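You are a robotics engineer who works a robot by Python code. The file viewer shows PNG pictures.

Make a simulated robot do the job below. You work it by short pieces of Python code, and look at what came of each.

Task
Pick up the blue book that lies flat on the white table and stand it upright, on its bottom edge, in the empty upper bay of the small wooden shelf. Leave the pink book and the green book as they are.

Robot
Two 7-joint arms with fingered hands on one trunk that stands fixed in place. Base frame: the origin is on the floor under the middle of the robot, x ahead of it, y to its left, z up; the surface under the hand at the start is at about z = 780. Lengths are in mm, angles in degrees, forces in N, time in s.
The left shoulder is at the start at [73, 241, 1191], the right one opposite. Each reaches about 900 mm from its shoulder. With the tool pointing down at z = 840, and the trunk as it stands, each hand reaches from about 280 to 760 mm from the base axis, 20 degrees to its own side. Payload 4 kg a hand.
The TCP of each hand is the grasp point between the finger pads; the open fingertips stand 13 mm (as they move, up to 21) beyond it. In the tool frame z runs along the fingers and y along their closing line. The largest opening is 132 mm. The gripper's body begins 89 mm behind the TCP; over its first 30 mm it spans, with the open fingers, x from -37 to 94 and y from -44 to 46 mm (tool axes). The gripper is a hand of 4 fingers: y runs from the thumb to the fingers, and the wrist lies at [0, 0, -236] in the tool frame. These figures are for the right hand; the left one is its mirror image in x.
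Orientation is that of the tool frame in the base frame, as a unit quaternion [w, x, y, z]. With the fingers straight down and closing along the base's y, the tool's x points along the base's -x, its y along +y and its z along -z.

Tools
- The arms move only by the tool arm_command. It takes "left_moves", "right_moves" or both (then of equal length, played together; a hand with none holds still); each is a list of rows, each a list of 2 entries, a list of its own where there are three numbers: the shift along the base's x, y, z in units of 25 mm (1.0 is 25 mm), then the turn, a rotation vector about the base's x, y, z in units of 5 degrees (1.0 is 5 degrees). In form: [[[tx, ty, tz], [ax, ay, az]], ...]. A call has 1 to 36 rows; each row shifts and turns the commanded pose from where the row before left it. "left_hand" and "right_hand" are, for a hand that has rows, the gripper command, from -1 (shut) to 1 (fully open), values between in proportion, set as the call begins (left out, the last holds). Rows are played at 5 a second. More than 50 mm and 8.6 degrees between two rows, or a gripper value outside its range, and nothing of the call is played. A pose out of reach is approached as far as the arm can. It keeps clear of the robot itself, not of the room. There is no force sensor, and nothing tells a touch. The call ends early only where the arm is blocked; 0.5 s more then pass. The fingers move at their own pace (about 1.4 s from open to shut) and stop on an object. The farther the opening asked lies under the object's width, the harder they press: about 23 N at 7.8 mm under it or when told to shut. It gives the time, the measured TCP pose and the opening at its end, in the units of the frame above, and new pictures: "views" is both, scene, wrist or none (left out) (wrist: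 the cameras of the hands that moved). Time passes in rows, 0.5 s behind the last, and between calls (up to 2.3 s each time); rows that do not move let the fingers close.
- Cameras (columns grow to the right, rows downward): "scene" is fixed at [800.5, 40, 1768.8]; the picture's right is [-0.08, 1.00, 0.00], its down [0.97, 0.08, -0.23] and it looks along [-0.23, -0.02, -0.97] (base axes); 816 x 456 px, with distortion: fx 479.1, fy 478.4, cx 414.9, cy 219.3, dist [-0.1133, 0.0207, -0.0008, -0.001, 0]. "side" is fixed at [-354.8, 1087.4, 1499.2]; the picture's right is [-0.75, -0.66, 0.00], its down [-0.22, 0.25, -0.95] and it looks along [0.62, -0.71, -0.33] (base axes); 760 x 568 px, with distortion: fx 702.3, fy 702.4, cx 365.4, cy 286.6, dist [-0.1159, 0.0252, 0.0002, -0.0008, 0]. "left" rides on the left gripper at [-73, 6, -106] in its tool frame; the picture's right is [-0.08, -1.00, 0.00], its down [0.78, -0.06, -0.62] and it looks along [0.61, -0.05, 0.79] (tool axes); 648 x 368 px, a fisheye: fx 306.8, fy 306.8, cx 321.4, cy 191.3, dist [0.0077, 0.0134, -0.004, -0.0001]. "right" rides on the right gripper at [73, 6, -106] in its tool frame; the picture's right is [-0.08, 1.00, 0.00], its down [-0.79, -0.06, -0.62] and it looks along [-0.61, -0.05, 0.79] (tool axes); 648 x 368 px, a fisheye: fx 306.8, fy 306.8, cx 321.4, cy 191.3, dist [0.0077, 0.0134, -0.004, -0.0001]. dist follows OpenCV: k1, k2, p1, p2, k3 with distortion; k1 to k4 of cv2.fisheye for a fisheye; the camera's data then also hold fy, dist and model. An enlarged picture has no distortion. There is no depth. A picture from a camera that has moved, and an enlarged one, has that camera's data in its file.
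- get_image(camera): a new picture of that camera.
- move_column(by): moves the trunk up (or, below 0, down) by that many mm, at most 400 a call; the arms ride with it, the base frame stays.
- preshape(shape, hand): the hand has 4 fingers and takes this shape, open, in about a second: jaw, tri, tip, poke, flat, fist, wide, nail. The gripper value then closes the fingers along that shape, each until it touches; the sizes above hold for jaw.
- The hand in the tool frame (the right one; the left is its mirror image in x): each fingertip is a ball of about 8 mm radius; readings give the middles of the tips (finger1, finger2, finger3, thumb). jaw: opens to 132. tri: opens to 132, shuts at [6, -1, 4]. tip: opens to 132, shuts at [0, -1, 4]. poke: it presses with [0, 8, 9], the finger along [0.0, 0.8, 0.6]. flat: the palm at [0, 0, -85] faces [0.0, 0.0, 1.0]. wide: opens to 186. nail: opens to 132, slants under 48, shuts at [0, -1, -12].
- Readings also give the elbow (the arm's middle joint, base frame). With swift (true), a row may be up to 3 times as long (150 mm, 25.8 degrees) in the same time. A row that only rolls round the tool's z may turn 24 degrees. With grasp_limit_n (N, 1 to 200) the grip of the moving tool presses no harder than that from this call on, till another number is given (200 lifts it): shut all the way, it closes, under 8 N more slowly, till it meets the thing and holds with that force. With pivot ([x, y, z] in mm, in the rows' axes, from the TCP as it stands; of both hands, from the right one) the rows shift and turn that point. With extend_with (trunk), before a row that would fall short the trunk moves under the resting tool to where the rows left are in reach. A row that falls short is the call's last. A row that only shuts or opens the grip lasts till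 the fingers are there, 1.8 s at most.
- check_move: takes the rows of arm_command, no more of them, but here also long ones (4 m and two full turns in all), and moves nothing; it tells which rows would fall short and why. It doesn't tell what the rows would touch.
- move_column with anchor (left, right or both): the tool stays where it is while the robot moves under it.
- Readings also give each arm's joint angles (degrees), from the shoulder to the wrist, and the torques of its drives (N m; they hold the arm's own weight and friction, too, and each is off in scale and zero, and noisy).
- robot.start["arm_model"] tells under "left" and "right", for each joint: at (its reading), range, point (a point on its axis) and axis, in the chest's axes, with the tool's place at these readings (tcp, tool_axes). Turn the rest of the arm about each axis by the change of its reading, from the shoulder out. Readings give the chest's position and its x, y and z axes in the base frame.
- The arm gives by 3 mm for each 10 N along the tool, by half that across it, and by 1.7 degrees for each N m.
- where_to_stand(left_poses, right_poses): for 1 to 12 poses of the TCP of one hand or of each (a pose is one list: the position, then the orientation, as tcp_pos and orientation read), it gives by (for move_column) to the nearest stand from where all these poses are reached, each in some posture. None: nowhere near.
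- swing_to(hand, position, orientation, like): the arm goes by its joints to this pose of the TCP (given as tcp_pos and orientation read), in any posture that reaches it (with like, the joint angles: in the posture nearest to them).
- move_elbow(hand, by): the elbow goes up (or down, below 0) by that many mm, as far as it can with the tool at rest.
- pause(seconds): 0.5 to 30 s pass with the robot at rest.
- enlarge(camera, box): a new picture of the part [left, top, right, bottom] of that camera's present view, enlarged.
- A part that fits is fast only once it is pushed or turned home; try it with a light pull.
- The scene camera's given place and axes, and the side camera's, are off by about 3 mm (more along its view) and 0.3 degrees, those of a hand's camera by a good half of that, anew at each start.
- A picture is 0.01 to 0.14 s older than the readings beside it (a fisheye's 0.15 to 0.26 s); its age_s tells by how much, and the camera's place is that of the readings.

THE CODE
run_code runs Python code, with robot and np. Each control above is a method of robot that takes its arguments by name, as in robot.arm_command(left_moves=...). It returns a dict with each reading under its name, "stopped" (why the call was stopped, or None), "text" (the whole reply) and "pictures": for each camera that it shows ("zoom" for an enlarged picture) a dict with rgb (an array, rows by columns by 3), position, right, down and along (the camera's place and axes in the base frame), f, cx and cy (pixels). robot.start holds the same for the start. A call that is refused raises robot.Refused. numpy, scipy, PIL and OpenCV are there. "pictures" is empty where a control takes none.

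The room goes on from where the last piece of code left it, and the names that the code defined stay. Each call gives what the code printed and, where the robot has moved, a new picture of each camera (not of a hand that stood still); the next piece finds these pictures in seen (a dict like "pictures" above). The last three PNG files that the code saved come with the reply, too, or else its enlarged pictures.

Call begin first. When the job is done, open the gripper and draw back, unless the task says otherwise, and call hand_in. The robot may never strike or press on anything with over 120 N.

Request:
begin()

```text
The code runs in /workdir/runs/start0.
t: 0.0
left_tcp_pos: [484.1, 233.5, 1133.5]
left_orientation: [0.0, 0.0, 1.0, 0.0]
left_grip_width: 131.8
left_shape: jaw
left_fingertips: [[-23.1, 74.3, 4.3], [0.1, 74.1, 4.9], [23.0, 74.1, 5.0], [-0.5, -75.8, 3.6]]
left_joint angles: [168.1, -11.0, -8.0, 105.7, 14.9, -59.4, 77.7]
left_joint torques: [11.28, 1.57, -1.57, -5.23, -0.02, 0.01, -0.04]
left_elbow: [199.7, 177.6, 1504.1]
right_tcp_pos: [488.4, -176.2, 1204.6]
right_orientation: [0.0, 0.0, 1.0, 0.001]
right_grip_width: 131.8
right_shape: jaw
right_fingertips: [[23.0, 74.5, 5.1], [-0.2, 74.0, 5.1], [-22.7, 74.8, 5.0], [0.1, -74.5, 4.7]]
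right_joint angles: [164.7, 17.2, 30.1, 95.6, -25.5, -75.4, -58.4]
right_joint torques: [11.29, -0.53, 2.81, -5.78, 0.06, 0.01, 0.04]
right_elbow: [215.0, -329.1, 1495.6]
trunk travel left (down, up): [-204.0, 147.0]
chest position: [52.5, -0.3, 1193.0]
chest axes: [[0.9959, 0.0, -0.0901], [0.0, 1.0, 0.0], [0.0901, 0.0, 0.9959]]
at 0 s; pictures: scene, right, left, side
```

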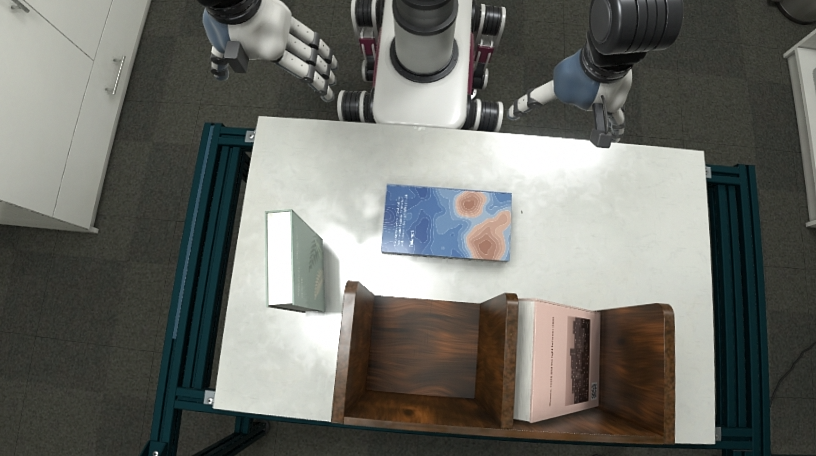

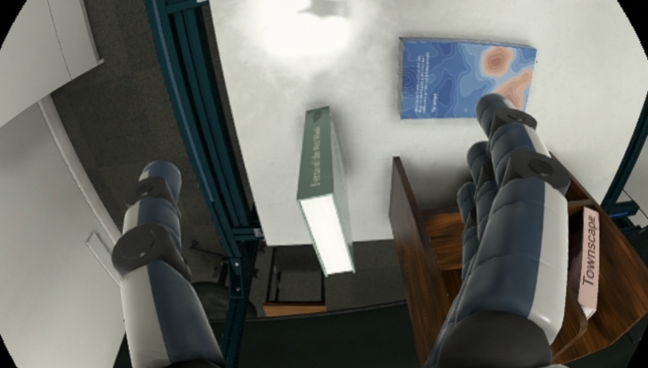

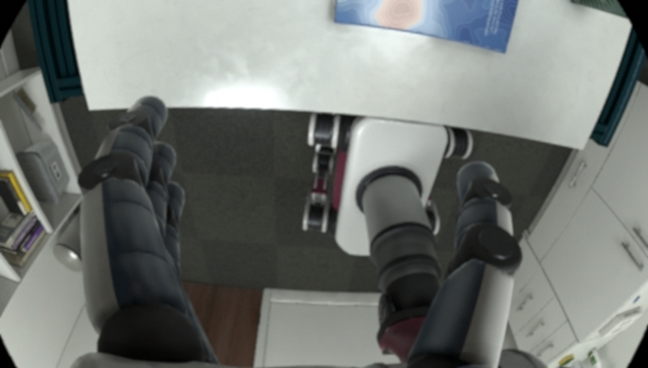

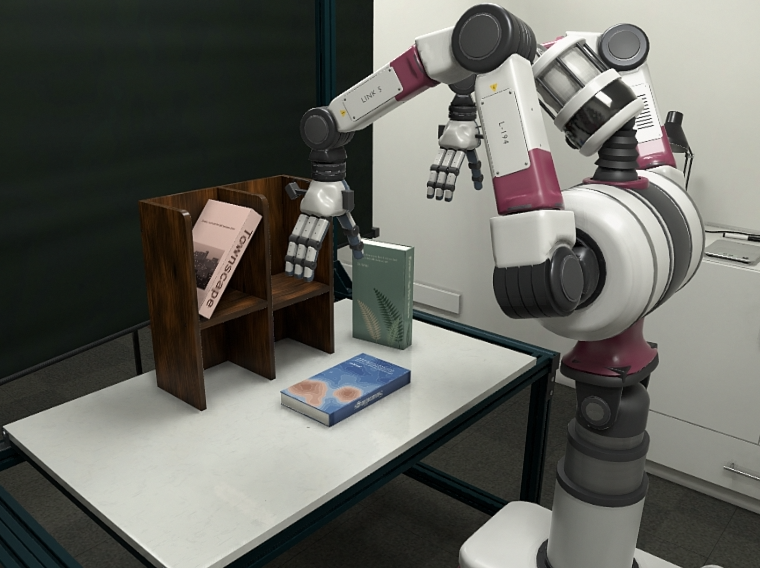

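```python
print(robot.start.keys())
print(robot.start['arm_model'])
for k,p in robot.start['pictures'].items():
    print(k,{a:b for a,b in p.items() if a!='rgb'})
z1=robot.enlarge(camera='scene',box=[360,160,540,280])
z2=robot.enlarge(camera='side',box=[260,330,430,445])
z3=robot.enlarge(camera='side',box=[120,160,430,420])
for z in (z1,z2,z3):
    print({a:b for a,b in z['pictures']['zoom'].items() if a!='rgb'}, z['pictures']['zoom']['rgb'].shape)
```

```text
dict_keys(['stopped', 'text', 't', 'left_tcp_pos', 'left_orientation', 'left_grip_width', 'left_shape', 'left_fingertips', 'left_joint angles', 'left_joint torques', 'left_elbow', 'right_tcp_pos', 'right_orientation', 'right_grip_width', 'right_shape', 'right_fingertips', 'right_joint angles', 'right_joint torques', 'right_elbow', 'trunk travel left (down, up)', 'chest position', 'chest axes', 'pictures', 'arm_model'])
{'left': {'at': [168.08, -11.01, -7.98, 105.66, 14.91, -59.4, 77.74], 'range': [[-66.0, 170.0], [-23.0, 147.0], [-147.0, 147.0], [2.0, 144.0], [-164.0, 164.0], [-115.0, 115.0], [-172.0, 172.0]], 'point': [[20.0, 170.2, 0.0], [20.0, 241.2, 0.0], [40.9, 221.5, 98.9], [119.2, 179.8, 324.2], [222.7, 193.9, 307.1], [413.1, 233.2, 214.3], [418.0, 233.2, 159.5]], 'axis': [[0.0, -1.0, 0.0], [-0.9784, 0.0, 0.2065], [-0.2027, 0.191, -0.9604], [-0.0969, 0.9721, 0.2137], [-0.8836, -0.1828, 0.4311], [0.2115, -0.9772, 0.0191], [-0.0901, 0.0, 0.9959]], 'slides': [False, False, False, False, False, False, False], 'tcp': [434.4, 233.2, -21.1], 'tool_axes': [[-0.9959, -0.0001, -0.0901], [-0.0001, 1.0, 0.0], [0.0901, 0.0, -0.9959]]}, 'right': {'at': [164.7, 17.24, 30.1, 95.63, -25.47, -75.44, -58.45], 'range': [[-66.0, 170.0], [-23.0, 147.0], [-147.0, 147.0], [2.0, 144.0], [-164.0, 164.0], [-115.0, 115.0], [-172.0, 172.0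]], 'point': [[20.0, -170.2, 0.0], [20.0, -241.2, 0.0], [46.0, -271.7, 94.8], [133.1, -328.3, 313.6], [229.0, -284.6, 323.5], [411.0, -175.7, 285.8], [416.0, -175.7, 231.0]], 'axis': [[0.0, -1.0, 0.0], [0.9645, 0.0, -0.2639], [0.2521, -0.2964, 0.9212], [-0.4161, 0.8263, 0.3797], [0.8448, 0.5058, -0.1749], [0.5204, -0.8526, 0.0479], [0.0915, -0.0001, -0.9958]], 'slides': [False, False, False, False, False, False, False], 'tcp': [432.6, -175.7, 50.4], 'tool_axes': [[-0.9958, 0.0008, -0.0915], [0.0008, 1.0, 0.0], [0.0915, -0.0001, -0.9958]]}}
scene {'position': array([ 800.5,   40. , 1768.8]), 'right': array([-0.0803,  0.9968,  0.    ]), 'down': array([ 0.971 ,  0.0782, -0.226 ]), 'along': array([-0.2253, -0.0181, -0.9741]), 'f': 479.1, 'cx': 414.9, 'cy': 219.3, 'fy': 478.4, 'dist': array([-0.1133,  0.0207, -0.0008, -0.001 ,  0.    ]), 'model': 'radial', 'age_s': 0.034}
right {'position': array([ 415.3, -170.3, 1309.7]), 'right': array([7.790e-02, 9.969e-01, 6.000e-04]), 'down': array([ 0.7844, -0.0617,  0.6173]), 'along': array([ 0.6155, -0.0477, -0.7868]), 'f': 306.8, 'cx': 321.4, 'cy': 191.3, 'fy': 306.8, 'dist': array([ 0.0077,  0.0134, -0.004 , -0.0001]), 'model': 'fisheye', 'age_s': 0.221}
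left {'position': array([ 556.9,  239.3, 1237.5]), 'right': array([ 7.660e-02, -9.971e-01,  1.000e-04]), 'down': array([-0.7851, -0.0602,  0.6164]), 'along': array([-0.6146, -0.0473, -0.7874]), 'f': 306.8, 'cx': 321.4, 'cy': 191.3, 'fy': 306.8, 'dist': array([ 0.0077,  0.0134, -0.004 , -0.0001]), 'model': 'fisheye', 'age_s': 0.202}
side {'position': array([-354.8, 1087.4, 1499.2]), 'right': array([-0.7504, -0.661 ,  0.    ]), 'down': array([-0.2159,  0.2451, -0.9452]), 'along': array([ 0.6247, -0.7093, -0.3266]), 'f': 702.3, 'cx': 365.4, 'cy': 286.6, 'fy': 702.4, 'dist': array([-0.1159,  0.0252,  0.0002, -0.0008,  0.    ]), 'model': 'radial', 'age_s': 0.052}
{'position': array([ 800.5,   40. , 1768.8]), 'right': array([-0.0803,  0.9968,  0.    ]), 'down': array([ 0.971 ,  0.0782, -0.226 ]), 'along': array([-0.2253, -0.0181, -0.9741]), 'f': 1786.9, 'cx': 274.8, 'cy': 223.4, 'age_s': 0.034} (453, 816, 3)
{'position': array([-354.8, 1087.4, 1499.2]), 'right': array([-0.7504, -0.661 ,  0.    ]), 'down': array([-0.2159,  0.2451, -0.9452]), 'along': array([ 0.6247, -0.7093, -0.3266]), 'f': 3115.2, 'cx': 471.1, 'cy': -166.4, 'age_s': 0.052} (568, 760, 3)
{'position': array([-354.8, 1087.4, 1499.2]), 'right': array([-0.7504, -0.661 ,  0.    ]), 'down': array([-0.2159,  0.2451, -0.9452]), 'along': array([ 0.6247, -0.7093, -0.3266]), 'f': 1508.7, 'cx': 578.4, 'cy': 276.7, 'age_s': 0.052} (568, 760, 3)
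at 0 s; pictures: 002_zoom.png, 003_zoom.png, 004_zoom.png
```

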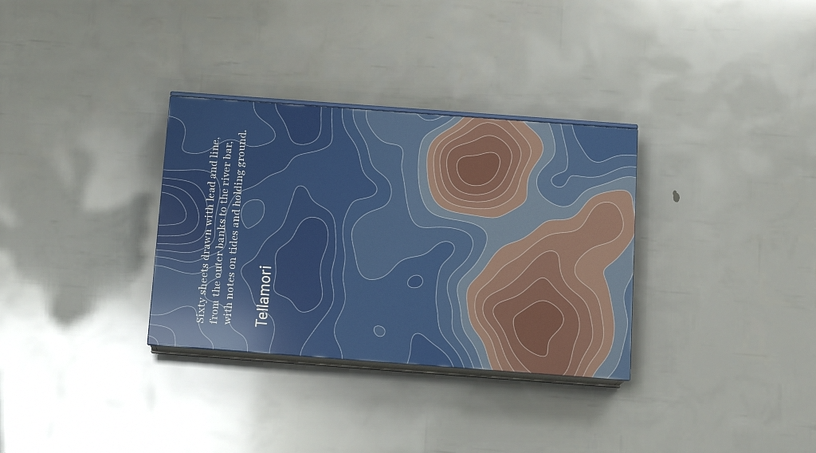

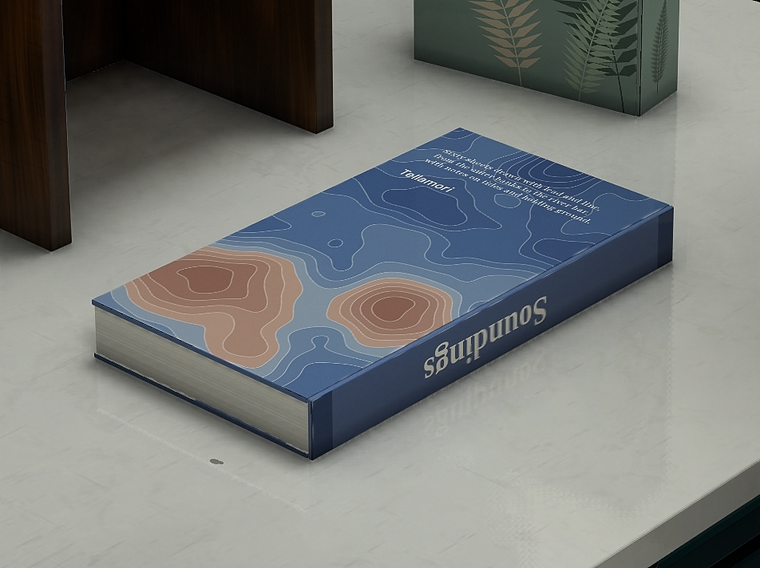

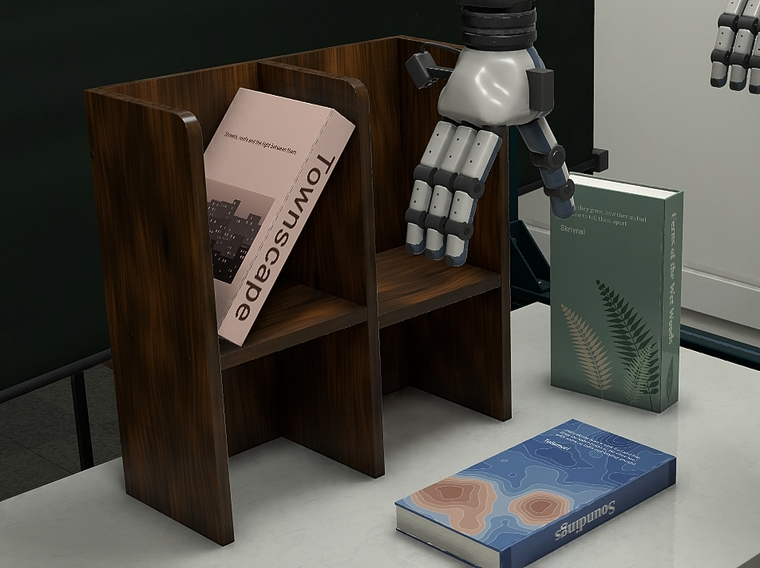

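```python
import cv2
from scipy.spatial.transform import Rotation as Rot
from PIL import Image
np.set_printoptions(precision=1,suppress=True,linewidth=160)
def ray(p,u,v):
    fx=p['f'];fy=p.get('fy',fx)
    K=np.array([[fx,0,p['cx']],[0,fy,p['cy']],[0,0,1.]])
    pt=np.array([[[u,v]]],float)
    if p.get('model')=='fisheye':
        x,y=cv2.fisheye.undistortPoints(pt,K,np.array(p['dist'],float))[0,0]
    elif p.get('model')=='radial':
        x,y=cv2.undistortPointsIter(pt,K,np.array(p['dist'],float),None,None,(3,100,1e-9))[0,0]
    else:
        x,y=(u-p['cx'])/fx,(v-p['cy'])/fy
    d=np.array(p['right'])*x+np.array(p['down'])*y+np.array(p['along'])
    return np.array(p['position'],float),d/np.linalg.norm(d)
def proj(p,P):
    P=np.atleast_2d(np.array(P,float))-np.array(p['position'])
    c=np.stack([P@np.array(p['right']),P@np.array(p['down']),P@np.array(p['along'])],1)
    fx=p['f'];fy=p.get('fy',fx)
    K=np.array([[fx,0,p['cx']],[0,fy,p['cy']],[0,0,1.]])
    if p.get('model')=='fisheye':
        return cv2.fisheye.projectPoints(c[None],np.zeros(3),np.zeros(3),K,np.array(p['dist'],float))[0][0]
    d=np.array(p['dist'],float) if p.get('model')=='radial' else np.zeros(5)
    return cv2.projectPoints(c,np.zeros(3),np.zeros(3),K,d)[0][:,0]
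def tri(*obs):
    A=np.zeros((3,3));b=np.zeros(3);R=[]
    for p,u,v in obs:
        o,d=ray(p,u,v);M=np.eye(3)-np.outer(d,d);A+=M;b+=M@o;R.append((o,M))
    X=np.linalg.solve(A,b)
    return X,[round(float(np.linalg.norm(M@(X-o))),1) for o,M in R]
def onz(p,u,v,z):
    o,d=ray(p,u,v);return o+d*(z-o[2])/d[2]
Z1,Z2,Z3=[z['pictures']['zoom'] for z in (z1,z2,z3)]
S0=robot.start['pictures']
print('spine top(-y)',tri((Z1,171,92),(Z2,672,206)))
print('spine bot(+y)',tri((Z1,638,125),(Z2,313,401)))
print('fore bot(+y)',tri((Z1,630,380),(Z2,92,300)))
print('fore top(-y)',tri((Z1,148,344),(Z2,460,128)))
for uv in [(672,263),(312,460),(95,356),(52,250),(70,243),(315,133),(333,127),(640,116),(677,92),(415,58)]:
    print(uv,onz(Z2,*uv,780))
z4=robot.enlarge(camera='scene',box=[320,265,540,445]);Z4=z4['pictures']['zoom']
z5=robot.enlarge(camera='scene',box=[490,275,700,455]);Z5=z5['pictures']['zoom']
z6=robot.enlarge(camera='scene',box=[240,190,400,330]);Z6=z6['pictures']['zoom']
```

```text
spine top(-y) (array([507.5, -42.6, 811. ]), [1.2, 1.2])
spine bot(+y) (array([505.7, 218.4, 811.5]), [1.4, 1.4])
fore bot(+y) (array([649.5, 219.1, 812.2]), [1.1, 1.1])
fore top(-y) (array([650.1, -42.1, 811.1]), [1.7, 1.7])
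(672, 263) [505.5 -43.1 780. ]
(312, 460) [507.7 215.6 780. ]
(95, 356) [652.  215.1 780. ]
(52, 250) [751.6 154.4 780. ]
(70, 243) [750.7 143.  780. ]
(315, 133) [750.5 -37.  780. ]
(333, 127) [748.6 -49.3 780. ]
(640, 116) [ 629.8 -173.7  780. ]
(677, 92) [ 634.7 -213.6  780. ]
(415, 58) [ 779.8 -151.2  780. ]
at 0 s; pictures: 005_zoom.png, 006_zoom.png, 007_zoom.png
```

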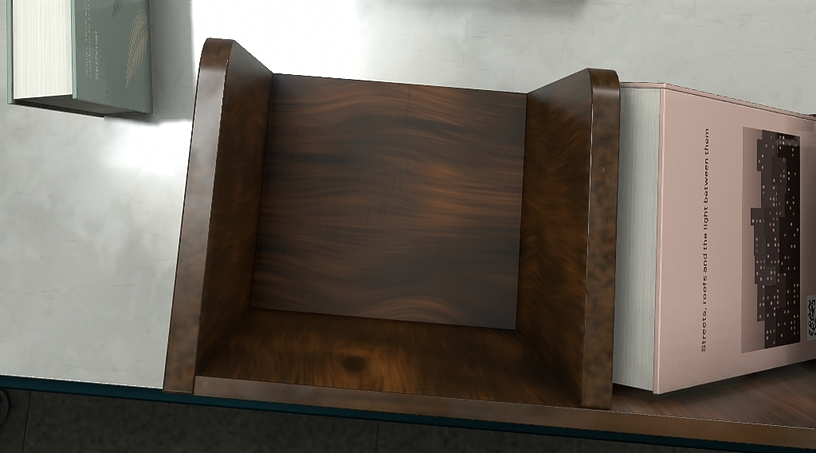

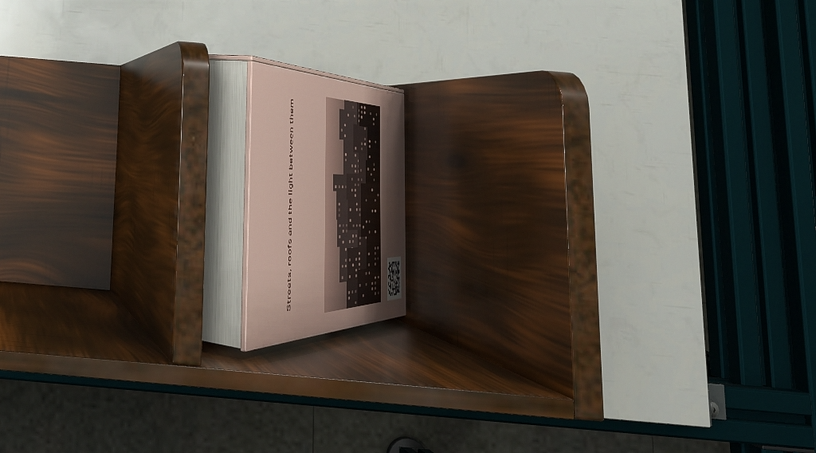

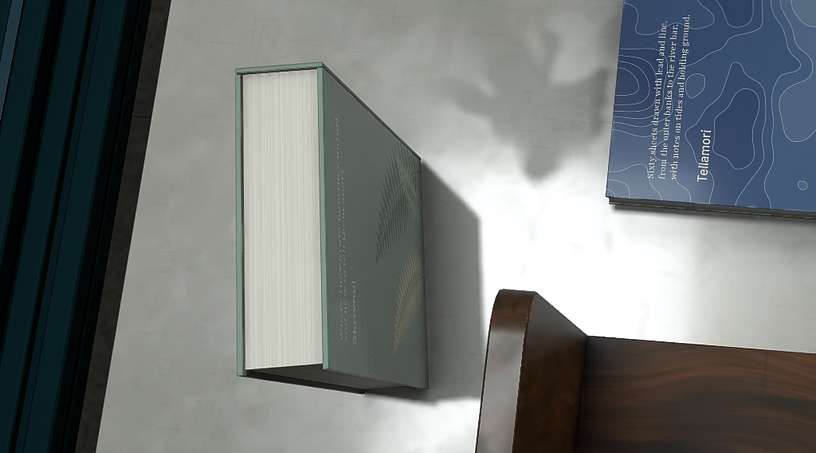

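```python
print('shelf board front -y',tri((Z4,273,73),(Z3,500,274)))
print('shelf board front +y',tri((Z4,527,93),(Z3,378,305)))
print('back top -y',tri((Z4,164,390),(Z3,402,36)))
print('back top +y',tri((Z5,604,419),(Z3,85,90)))
print('green top',tri((Z6,322,63),(Z3,674,195)), tri((Z6,236,69),(Z3,684,191)))
for uv in [(259,116),(704,151),(715,443),(213,408)]:
    print('table',onz(S0['scene'],*uv,780))
for uv in [(536,358),(3,427)]:
    print('table side',onz(S0['side'],*uv,780))
for uv in [(273,73),(527,93),(516,329),(251,308)]:
    print('board',onz(Z4,*uv,950))
```

```text
shelf board front -y (array([748.3, -32.4, 959.8]), [1.4, 1.4])
shelf board front +y (array([749. , 143.3, 971.9]), [0.9, 0.9])
back top -y (array([ 910.8,  -47.2, 1201.7]), [2.0, 2.0])
back top +y (array([ 910.9,  349.6, 1204. ]), [1.0, 1.0])
green top (array([ 626. , -174.2, 1040.3]), [7.6, 7.6]) (array([ 635.8, -213.5, 1036.5]), [2.2, 2.2])
table [ 360.1 -350.2  780. ]
table [357.9 671.5 780. ]
table [991.7 671.7 780. ]
table [ 993.5 -351.4  780. ]
table side [ 356.3 -349.6  780. ]
table side [996.1 666.6 780. ]
board [748.6 -32.3 950. ]
board [748.1 146.8 950. ]
board [904.8 147.1 950. ]
board [905.8 -31.5 950. ]
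at 0 s; pictures: none, as the robot has not moved
```

```python
z7=robot.enlarge(camera='side',box=[240,255,360,345]);Z7=z7['pictures']['zoom']
z8=robot.enlarge(camera='side',box=[200,160,340,265]);Z8=z8['pictures']['zoom']
z9=robot.enlarge(camera='right',box=[380,20,560,140]);Z9=z9['pictures']['zoom']
```

```text
at 0 s; pictures: 008_zoom.png, 009_zoom.png, 010_zoom.png
```

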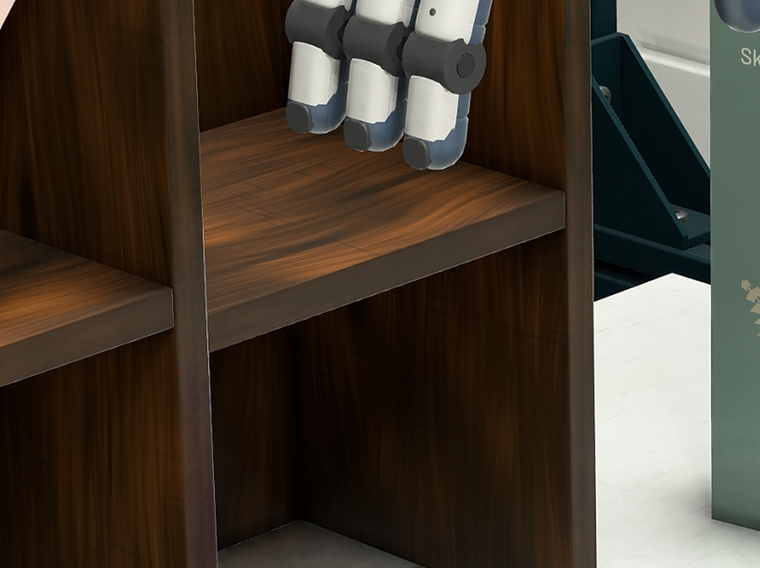

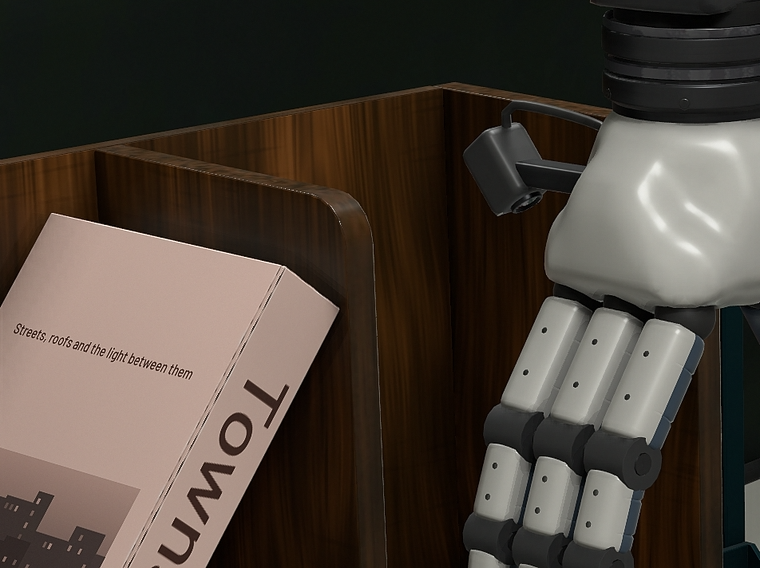

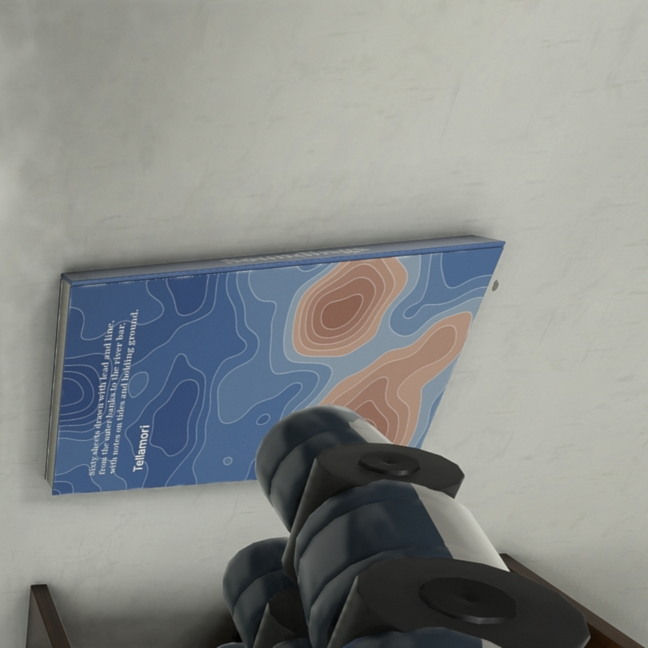

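```python
def onx(p,u,v,x):
    o,d=ray(p,u,v);return o+d*(x-o[0])/d[0]
def ony(p,u,v,y):
    o,d=ray(p,u,v);return o+d*(y-o[1])/d[1]
print(tri((Z4,273,73),(Z7,564,192)))
for uv in [(564,192),(564,228),(208,314),(210,352),(172,289),(172,328)]:
    print(uv,onx(Z7,*uv,749))
print('back inner top',tri((Z4,196,376),(Z8,443,88)), tri((Z4,582,407),(Z8,97,150)))
for uv in [(273,73),(527,93),(516,329),(251,308)]:
    print('board',onz(Z4,*uv,962))
print(tri((Z1,171,92),(Z2,672,206),(Z9,62,274)),tri((Z1,638,125),(Z2,313,401),(Z9,505,241)),tri((Z1,148,344),(Z2,460,128),(Z9,53,494)))
```

```text
(array([748.2, -32.5, 959.6]), [1.5, 1.5])
(564, 192) [749.  -35.5 958.9]
(564, 228) [749.  -35.2 944.6]
(208, 314) [749.  141.9 959.8]
(210, 352) [749.  141.8 945.6]
(172, 289) [749.  157.5 973.3]
(172, 328) [749.  158.4 959.2]
back inner top (array([ 903.4,  -33. , 1202.9]), [2.0, 2.0]) (array([ 906.3,  148.9, 1200.4]), [3.2, 3.2])
board [749.4 -31.2 962. ]
board [748.9 145.2 962. ]
board [903.3 145.6 962. ]
board [904.3 -30.5 962. ]
(array([506.5, -46. , 807.8]), [4.0, 2.8, 5.2]) (array([505.9, 218.1, 811.3]), [1.5, 1.4, 0.4]) (array([650.9, -43. , 810.9]), [2.1, 1.7, 1.3])
at 0 s; pictures: none, as the robot has not moved
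```

```python
last=dict(robot.start)
def Rq(q): return Rot.from_quat([q[1],q[2],q[3],q[0]])
def qR(R):
    x,y,z,w=R.as_quat();return [float(w),float(x),float(y),float(z)]
def Raxes(y,z):
    y=np.array(y,float);z=np.array(z,float);z/=np.linalg.norm(z);y-=z*(y@z);y/=np.linalg.norm(y)
    return Rot.from_matrix(np.stack([np.cross(y,z),y,z],1))
def pose(h): return np.array(last[h+'_tcp_pos'],float),Rq(last[h+'_orientation'])
def rows_between(p0,R0,p1,R1,step=25,astep=5,n=None):
    d=np.array(p1,float)-p0;rv=np.degrees((R1*R0.inv()).as_rotvec())
    if n is None: n=max(1,int(np.ceil(max(np.linalg.norm(d)/step,np.linalg.norm(rv)/astep))))
    return [[(d/n/25).tolist(),(rv/n/5).tolist()] for _ in range(n)]
def show(r,h=None):
    global last
    last.update({k:v for k,v in r.items() if k!='pictures'})
    print('t',r.get('t'),'stopped',r.get('stopped'))
    for s in ([h] if h else ['left','right']):
        p,R=pose(s)
        print(s,p,'axes',np.round(R.as_matrix().T,3).tolist(),'w',last[s+'_grip_width'])
        print('  q',last[s+'_joint angles'],'elbow',last[s+'_elbow'])
        print('  tips',np.array(last[s+'_fingertips']).tolist(),'tq',last[s+'_joint torques'])
def go(h,p,R=None,step=25,astep=5,grip=None,**kw):
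    p0,R0=pose(h)
    if R is None:R=R0
    rows=rows_between(p0,R0,p,R,step,astep)
    while rows:
        a={h+'_moves':rows[:36]};rows=rows[36:]
        if grip is not None:a[h+'_hand']=grip
        r=robot.arm_command(**a,**kw);show(r,h)
        if r['stopped']:print(r['text']);break
    return r
def chk(h,poses):
    p0,R0=pose(h);rows=[]
    for p,R in poses:
        rows+=rows_between(p0,R0,p,R,n=1);p0,R0=np.array(p,float),R
    r=robot.check_move(**{h+'_moves':rows});print(r['text']);return r
RLdown=Raxes([1,0,0],[0,0,-1])
RLside=Raxes([1,0,0],[0,-1,0])
chk('left',[([560,120,1000],RLdown),([578,88,796],RLdown),([560,88,980],RLdown),([560,60,980],RLside),([580,60,910],RLside),([580,200,920],RLside)])
def Rfwd(h,t):
    t=np.radians(t);return Raxes([0,-1 if h=='right' else 1,0],[np.cos(t),0,-np.sin(t)])
for h in ('left','right'):
    for t in (0,20,35,45):
        ps=[[560,56,985],[600,56,1190],[815,56,1190],[815,56,1160]]
        r=robot.where_to_stand(**{h+'_poses':[p+qR(Rfwd(h,t)) for p in ps]});print(h,t,r['text'])
```

```text
every row is in reach
left fingertips at the last pose, as now bent (base frame): [[654.0, 195.0, 942.0], [654.0, 195.0, 919.0], [654.0, 195.0, 896.0], [504.0, 196.0, 919.0]]
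left 0 by: -100.0
left 20 by: -100.0
left 35 by: -100.0
left 45 by: -100.0
right 0 by: -100.0
right 20 by: -100.0
right 35 by: -100.0
right 45 by: None
at 0 s; pictures: scene, side
```

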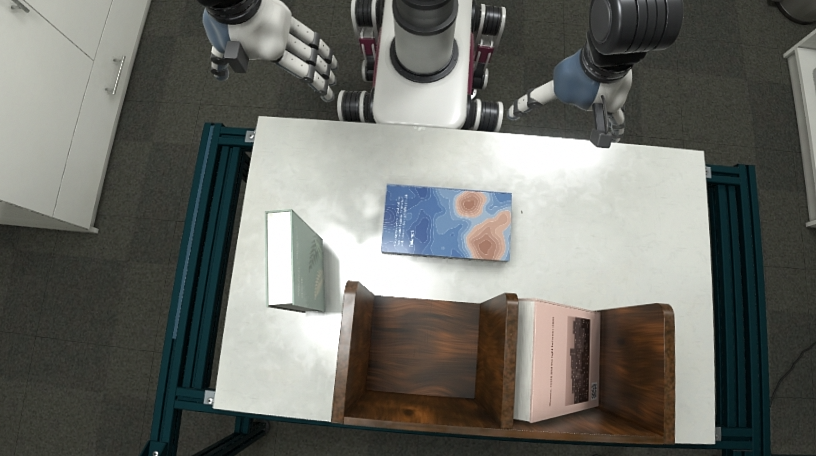

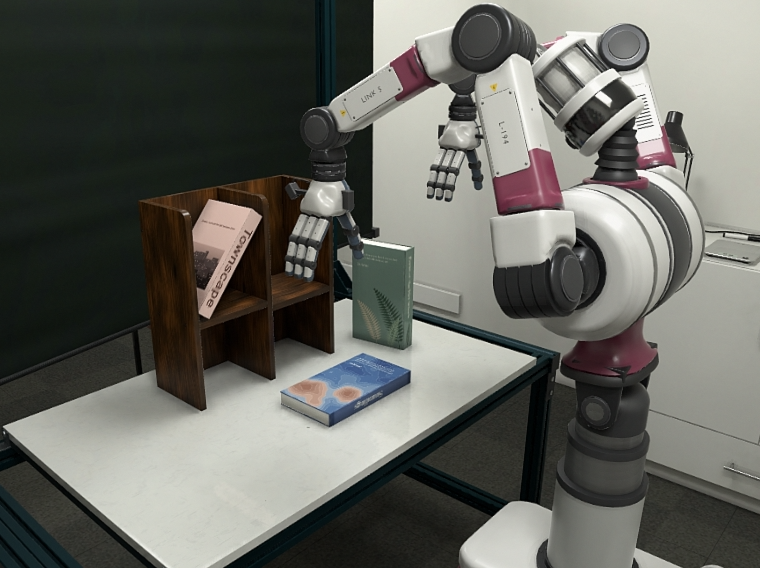

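```python
for h in ('left','right'):
    for t in (0,20,35):
        out=[]
        for p in [[560,56,985],[600,56,1190],[815,56,1190],[815,56,1160]]:
            r=robot.where_to_stand(**{h+'_poses':[p+qR(Rfwd(h,t))]});out.append(r['text'])
        print(h,t,out)
for h in ('left','right'):
    for t in (15,30):
        print(h,t)
        R=Rfwd(h,t)
        chk(h,[([500,56,1080],R),([600,56,980],R),([600,56,1190],R),([810,56,1190],R),([810,56,1160],R)])
```

```text
left 0 ['by: 0.0', 'by: 0.0', 'by: -100.0', 'by: -100.0']
left 20 ['by: 0.0', 'by: 0.0', 'by: -100.0', 'by: -100.0']
left 35 ['by: 0.0', 'by: 0.0', 'by: -100.0', 'by: -200.0']
right 0 ['by: 0.0', 'by: 0.0', 'by: -200.0', 'by: -200.0']
right 20 ['by: 0.0', 'by: 0.0', 'by: -200.0', 'by: -200.0']
right 35 ['by: 0.0', 'by: 0.0', 'by: -100.0', 'by: -200.0']
left 15
left hand would fall short: row 1, 2, 3 (row 1: joint 6, 7 at its end (1 is at the shoulder); short by 69.0 mm and 27.0 degrees; another posture of the arm reaches the last pose; with extend_with the robot looks for a place from which the rows are in reach)
left fingertips at the last pose, as now bent (base frame): [[821.0, 130.0, 1180.0], [815.0, 130.0, 1158.0], [809.0, 130.0, 1136.0], [814.0, -20.0, 1158.0]]
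left 30
left hand would fall short: row 1, 2 (row 1: joint 6, 7 at its end (1 is at the shoulder); short by 62.0 mm and 20.0 degrees; another posture of the arm reaches the last pose; with extend_with the robot looks for a place from which the rows are in reach)
left fingertips at the last pose, as now bent (base frame): [[826.0, 130.0, 1177.0], [814.0, 130.0, 1157.0], [803.0, 130.0, 1137.0], [813.0, -20.0, 1157.0]]
right 15
every row is in reach
right fingertips at the last pose, as now bent (base frame): [[821.0, -17.0, 1180.0], [815.0, -17.0, 1158.0], [809.0, -17.0, 1136.0], [814.0, 132.0, 1159.0]]
right 30
every row is in reach
right fingertips at the last pose, as now bent (base frame): [[826.0, -17.0, 1177.0], [815.0, -17.0, 1157.0], [803.0, -17.0, 1137.0], [814.0, 132.0, 1158.0]]
at 0 s; pictures: scene, side
```

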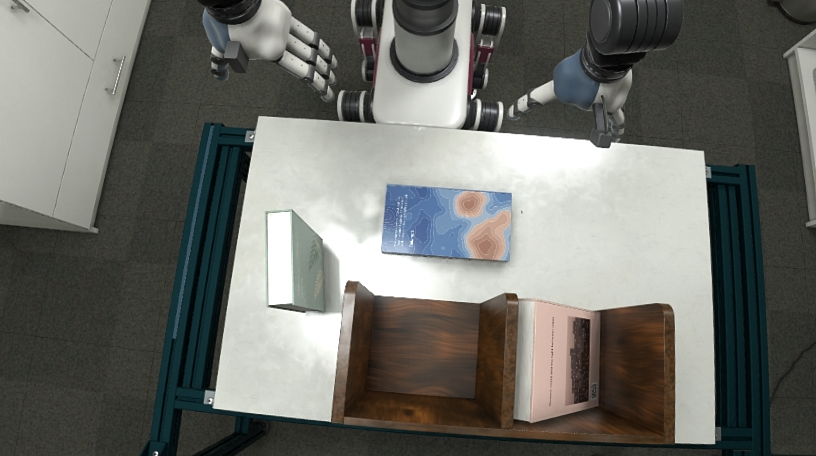

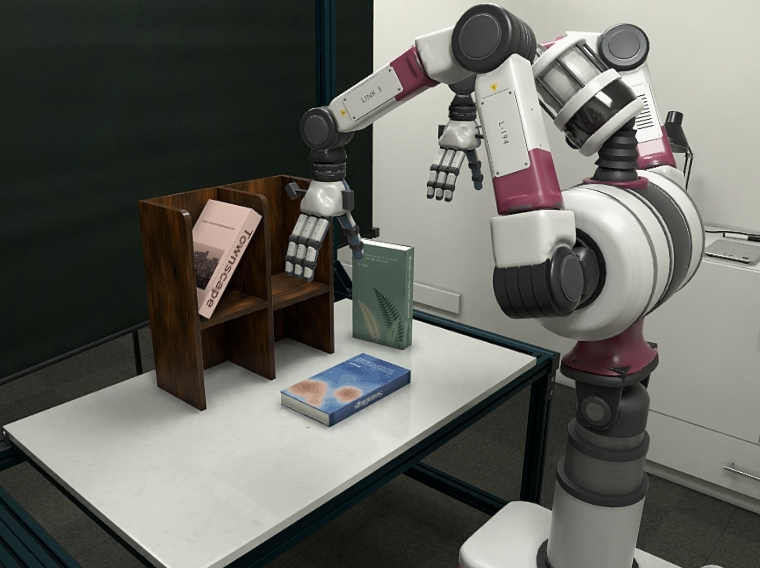

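```python
r=robot.preshape(shape='wide',hand='left');show(r,'left')
r=go('left',[560,120,1000],RLdown)
r=go('left',[578,88,880],RLdown)
```

```text
t 0.9 stopped None
left [ 484.1  233.5 1133.5] axes [[-1.0, 0.0, 0.0], [0.0, 1.0, 0.0], [0.0, 0.0, -1.0]] w 184.9
  q [168.1, -11.0, -8.0, 105.7, 14.9, -59.4, 77.7] elbow [199.7, 177.6, 1504.1]
  tips [[-23.6, 100.5, -12.2], [0.1, 101.3, -11.6], [22.8, 101.3, -12.3], [-0.2, -101.0, -16.4]] tq [10.85, 1.46, -1.48, -5.15, -0.02, 0.02, -0.01]
t 5.2 stopped None
left [559.6 119.6 999.7] axes [[0.006, 1.0, -0.0], [1.0, -0.006, -0.003], [-0.003, 0.0, -1.0]] w 184.8
  q [143.7, -4.3, 15.9, 91.7, -9.9, -47.7, 21.2] elbow [321.5, 208.4, 1428.5]
  tips [[-23.6, 100.5, -12.2], [0.1, 101.3, -11.6], [22.8, 101.3, -12.3], [0.3, -101.5, -16.2]] tq [16.07, 2.78, 1.14, -4.4, 0.07, 0.12, 0.07]
t 6.8 stopped None
left [578.4  88.5 879.2] axes [[-0.006, 1.0, 0.001], [1.0, 0.006, 0.004], [0.004, 0.001, -1.0]] w 184.8
  q [127.3, -10.6, 13.4, 83.4, -9.6, -38.5, 24.0] elbow [373.1, 170.2, 1343.4]
  tips [[-23.6, 100.5, -12.2], [0.1, 101.3, -11.6], [22.8, 101.3, -12.3], [0.3, -101.5, -16.2]] tq [18.05, 2.27, 0.76, -3.41, -0.02, 0.12, 0.01]
at 7 s; pictures: scene, left, side
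```

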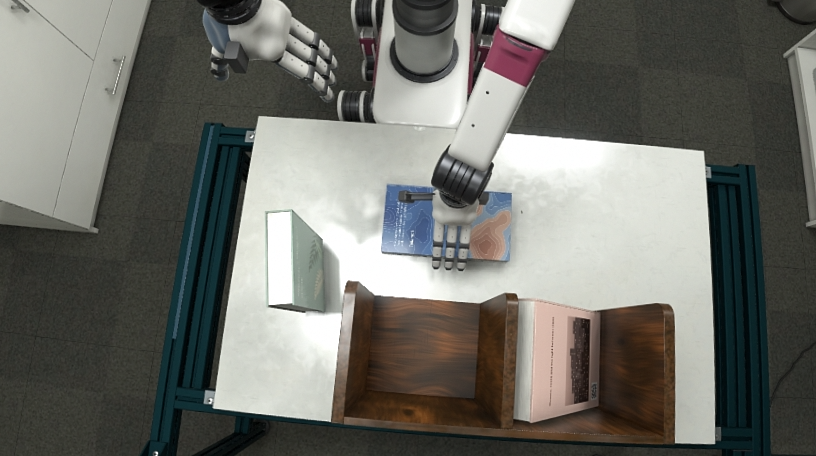

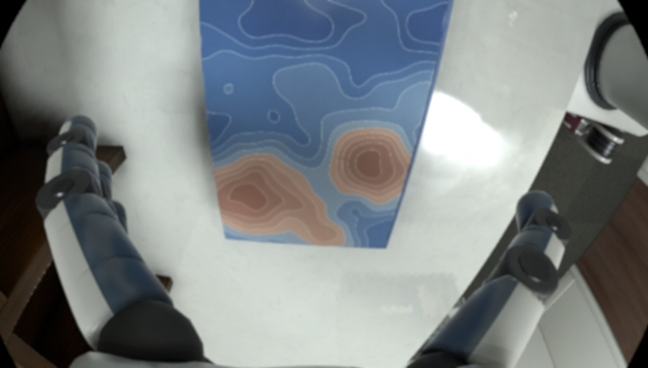

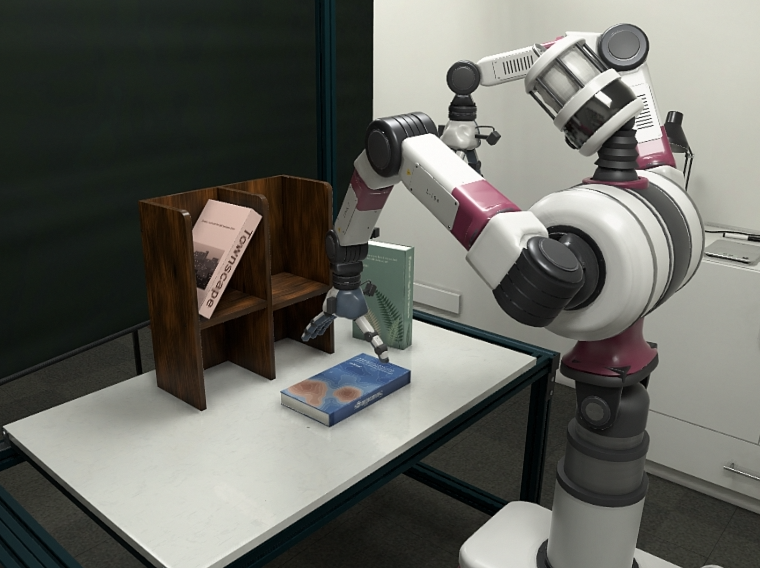

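```python
L=seen['left']
for uv in [(225,238),(386,248),(200,10),(452,5),(211,150),(420,140)]:
    print(uv,onz(L,*uv,811))
r=robot.arm_command(left_moves=[[[0,0,0],[0,0,0]]]*3,left_hand=143/186*2-1);show(r,'left')
z=robot.enlarge(camera='side',box=[280,270,420,390])
```

```text
(225, 238) [652.7 208.9 811. ]
(386, 248) [513.2 208.3 811. ]
(200, 10) [652.8  28.8 811. ]
(452, 5) [513.4  13.  811. ]
(211, 150) [652.7 121.6 811. ]
(420, 140) [513.2 102.  811. ]
t 9.8 stopped None
left [578.7  88.6 879.5] axes [[-0.006, 1.0, 0.003], [1.0, 0.006, 0.006], [0.006, 0.003, -1.0]] w 139.2
  q [127.4, -10.6, 13.5, 83.6, -9.6, -38.4, 24.0] elbow [373.8, 167.7, 1343.8]
  tips [[-22.8, 79.5, 2.9], [0.2, 79.1, 3.1], [22.7, 78.4, 3.2], [0.2, -81.0, 1.6]] tq [17.53, 2.99, 1.01, -3.92, 0.04, 0.06, -0.02]
at 10 s; pictures: scene, left, side, 055_zoom.png
```

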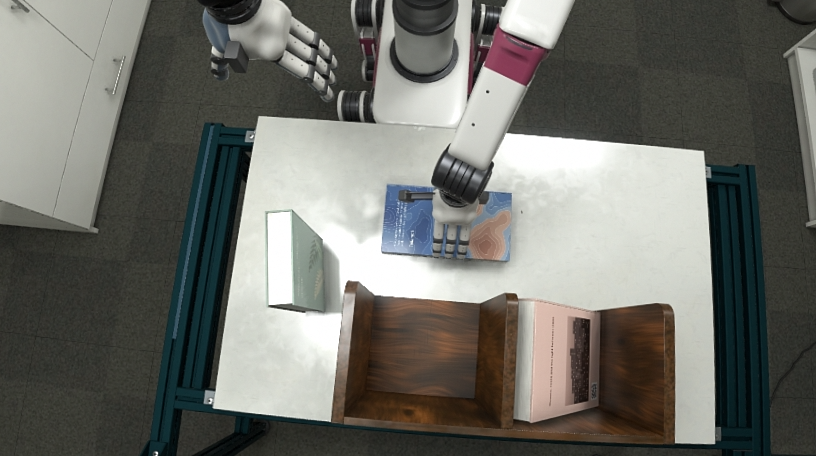

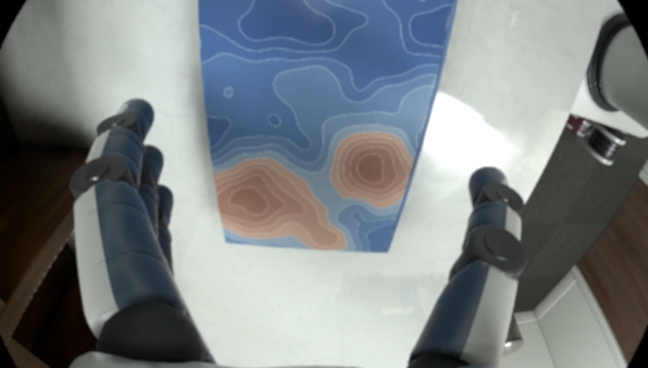

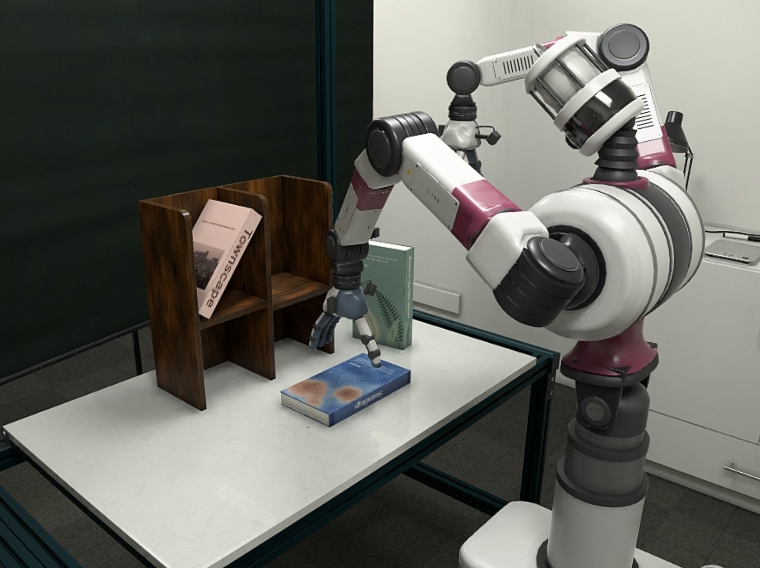

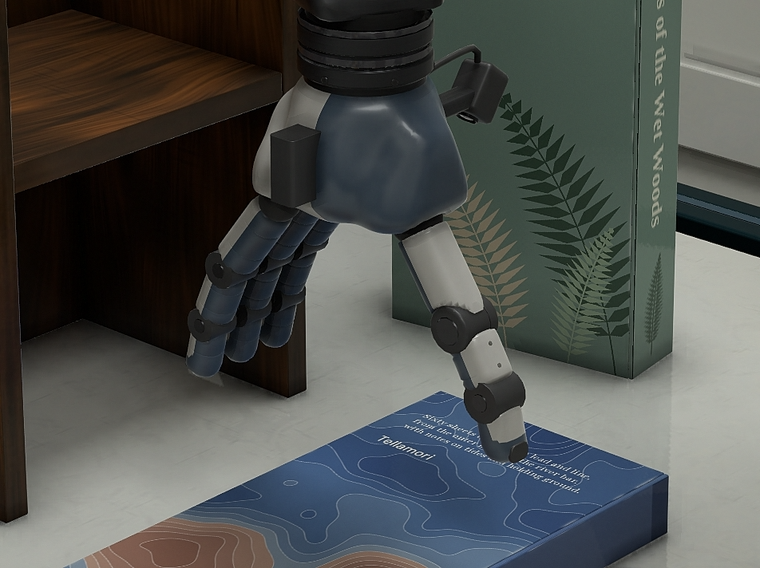

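```python
r=robot.pause(seconds=1);show(r,'left')
r=robot.get_image(camera='left');L=r['pictures']['left']
print({a:b for a,b in L.items() if a!='rgb'})
def draw(p,pts,name,scale=2,lines=None):
    im=cv2.resize(p['rgb'].copy(),None,fx=scale,fy=scale,interpolation=cv2.INTER_CUBIC)
    for uv in proj(p,pts):
        if np.all(np.isfinite(uv)) and np.all(np.abs(uv)<1e4):
            cv2.circle(im,(int(round((uv[0]+.5)*scale-.5)),int(round((uv[1]+.5)*scale-.5))),2,(255,0,0),-1)
    Image.fromarray(im).save(name)
def boxpts(lo,hi,n=8):
    P=[]
    for ax in range(3):
        o=[a for a in range(3) if a!=ax]
        for i in (0,1):
            for j in (0,1):
                for t in np.linspace(0,1,n):
                    p=np.zeros(3);p[ax]=lo[ax]+t*(hi[ax]-lo[ax]);p[o[0]]=(lo,hi)[i][o[0]];p[o[1]]=(lo,hi)[j][o[1]];P.append(p)
    return np.array(P)
draw(L,boxpts([506.5,-42.5,811],[650,218.5,811],20),'a.png')
for uv in [(226,241),(388,252)]:
    print(uv,onz(L,*uv,811))
```

```text
t 10.8 stopped None
left [578.7  88.7 879.5] axes [[-0.006, 1.0, 0.003], [1.0, 0.006, 0.006], [0.006, 0.003, -1.0]] w 139.2
  q [127.4, -10.6, 13.5, 83.6, -9.6, -38.4, 24.0] elbow [373.8, 167.7, 1343.8]
  tips [[-22.8, 79.5, 2.9], [0.2, 79.1, 3.1], [22.7, 78.4, 3.2], [0.2, -81.0, 1.6]] tq [17.53, 2.41, 0.87, -3.85, -0.03, 0.07, -0.03]
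{'position': array([585.1,  14.6, 986.4]), 'right': array([-1. , -0.1, -0. ]), 'down': array([-0.1,  0.8,  0.6]), 'along': array([-0. ,  0.6, -0.8]), 'f': 306.8, 'cx': 321.4, 'cy': 191.3, 'fy': 306.8, 'dist': array([ 0.,  0., -0., -0.]), 'model': 'fisheye', 'age_s': 0.182}
(226, 241) [653.1 214.4 811. ]
(388, 252) [509.8 215.2 811. ]
at 11 s; pictures: scene, side, a.png
```

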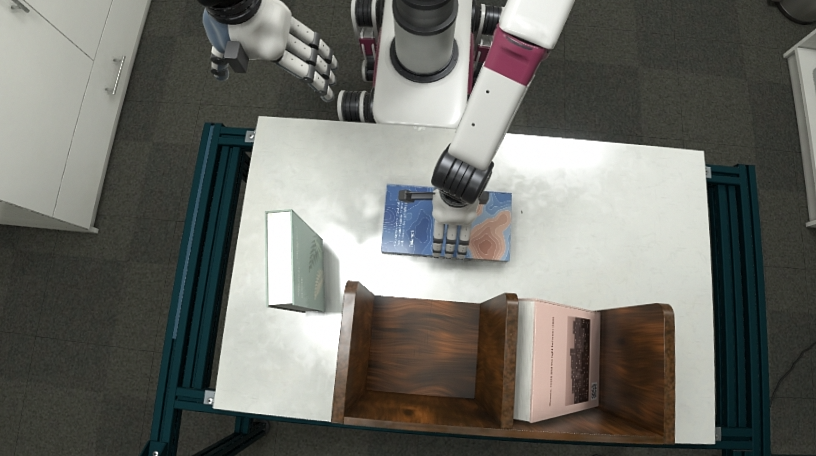

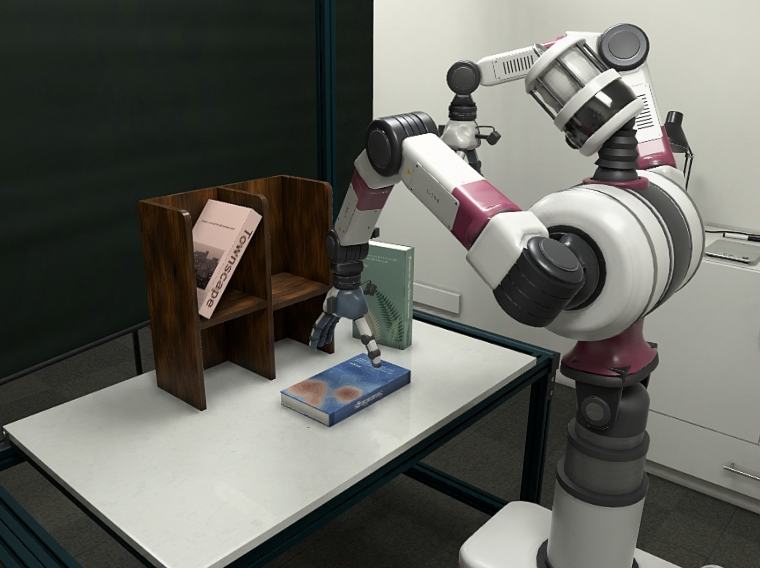

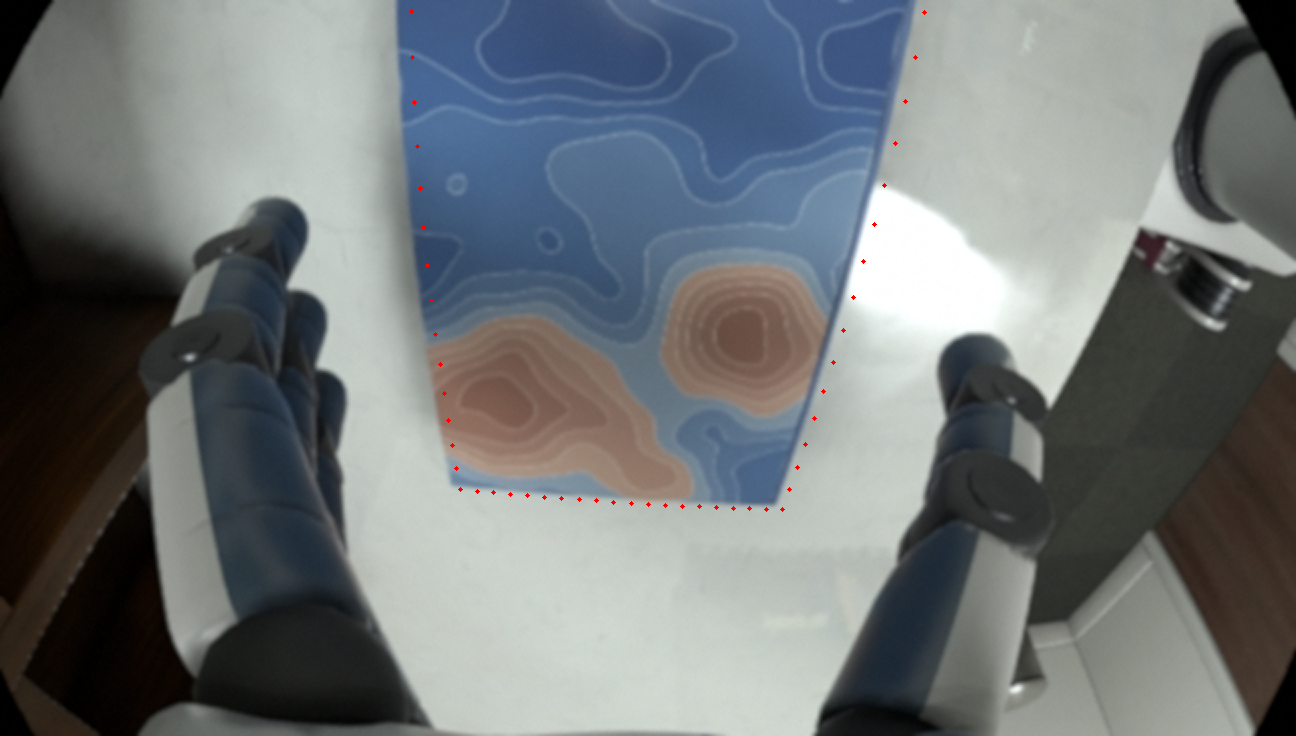

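```python
ZR=[[0,0,0],[0,0,0]]
r=robot.arm_command(left_moves=[ZR]*3,left_hand=0.9);show(r,'left')
r=go('left',[581.5,85.5,830],RLdown,step=15)
r=go('left',[581.5,85.5,797],RLdown,step=8)
r=robot.pause(seconds=0.5);show(r,'left')
z=robot.enlarge(camera='side',box=[270,310,430,440])
```

```text
t 12.0 stopped None
left [578.7  88.7 879.5] axes [[-0.006, 1.0, 0.003], [1.0, 0.006, 0.006], [0.006, 0.003, -1.0]] w 175.6
  q [127.4, -10.6, 13.5, 83.6, -9.6, -38.4, 24.0] elbow [373.8, 167.7, 1343.8]
  tips [[-23.2, 95.4, -9.2], [0.0, 96.5, -8.8], [23.1, 96.3, -8.6], [0.2, -97.4, -12.1]] tq [17.53, 2.72, 0.96, -3.94, 0.01, 0.03, -0.01]
t 13.2 stopped None
left [582.4  85.  829.6] axes [[0.003, 1.0, 0.001], [1.0, -0.003, 0.001], [0.001, 0.001, -1.0]] w 175.6
  q [120.4, -12.0, 11.9, 79.7, -10.1, -35.4, 24.0] elbow [389.8, 164.7, 1307.2]
  tips [[-23.2, 95.4, -9.2], [0.0, 96.5, -8.8], [23.1, 96.3, -8.6], [0.2, -97.4, -12.1]] tq [17.59, 1.58, 0.82, -3.25, 0.05, 0.12, 0.05]
t 14.7 stopped None
left [579.7  83.9 798.1] axes [[-0.0, 1.0, -0.007], [1.0, -0.0, -0.007], [-0.007, -0.007, -1.0]] w 175.6
  q [115.9, -12.0, 11.1, 77.3, -10.2, -33.8, 23.6] elbow [397.2, 163.6, 1283.2]
  tips [[-23.2, 95.4, -9.2], [0.0, 96.5, -8.8], [23.1, 96.3, -8.6], [0.2, -97.4, -12.1]] tq [18.66, 1.48, 0.76, -3.23, 0.0, 0.12, 0.02]
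t 15.2 stopped None
left [579.7  84.  798.1] axes [[-0.0, 1.0, -0.007], [1.0, -0.0, -0.007], [-0.007, -0.007, -1.0]] w 175.6
  q [115.9, -12.1, 11.1, 77.3, -10.2, -33.8, 23.6] elbow [397.2, 163.6, 1283.2]
  tips [[-23.2, 95.4, -9.2], [0.0, 96.5, -8.8], [23.1, 96.3, -8.6], [0.2, -97.4, -12.1]] tq [18.64, 1.87, 0.67, -3.63, 0.02, 0.01, -0.05]
at 15 s; pictures: scene, left, side, 064_zoom.png
```

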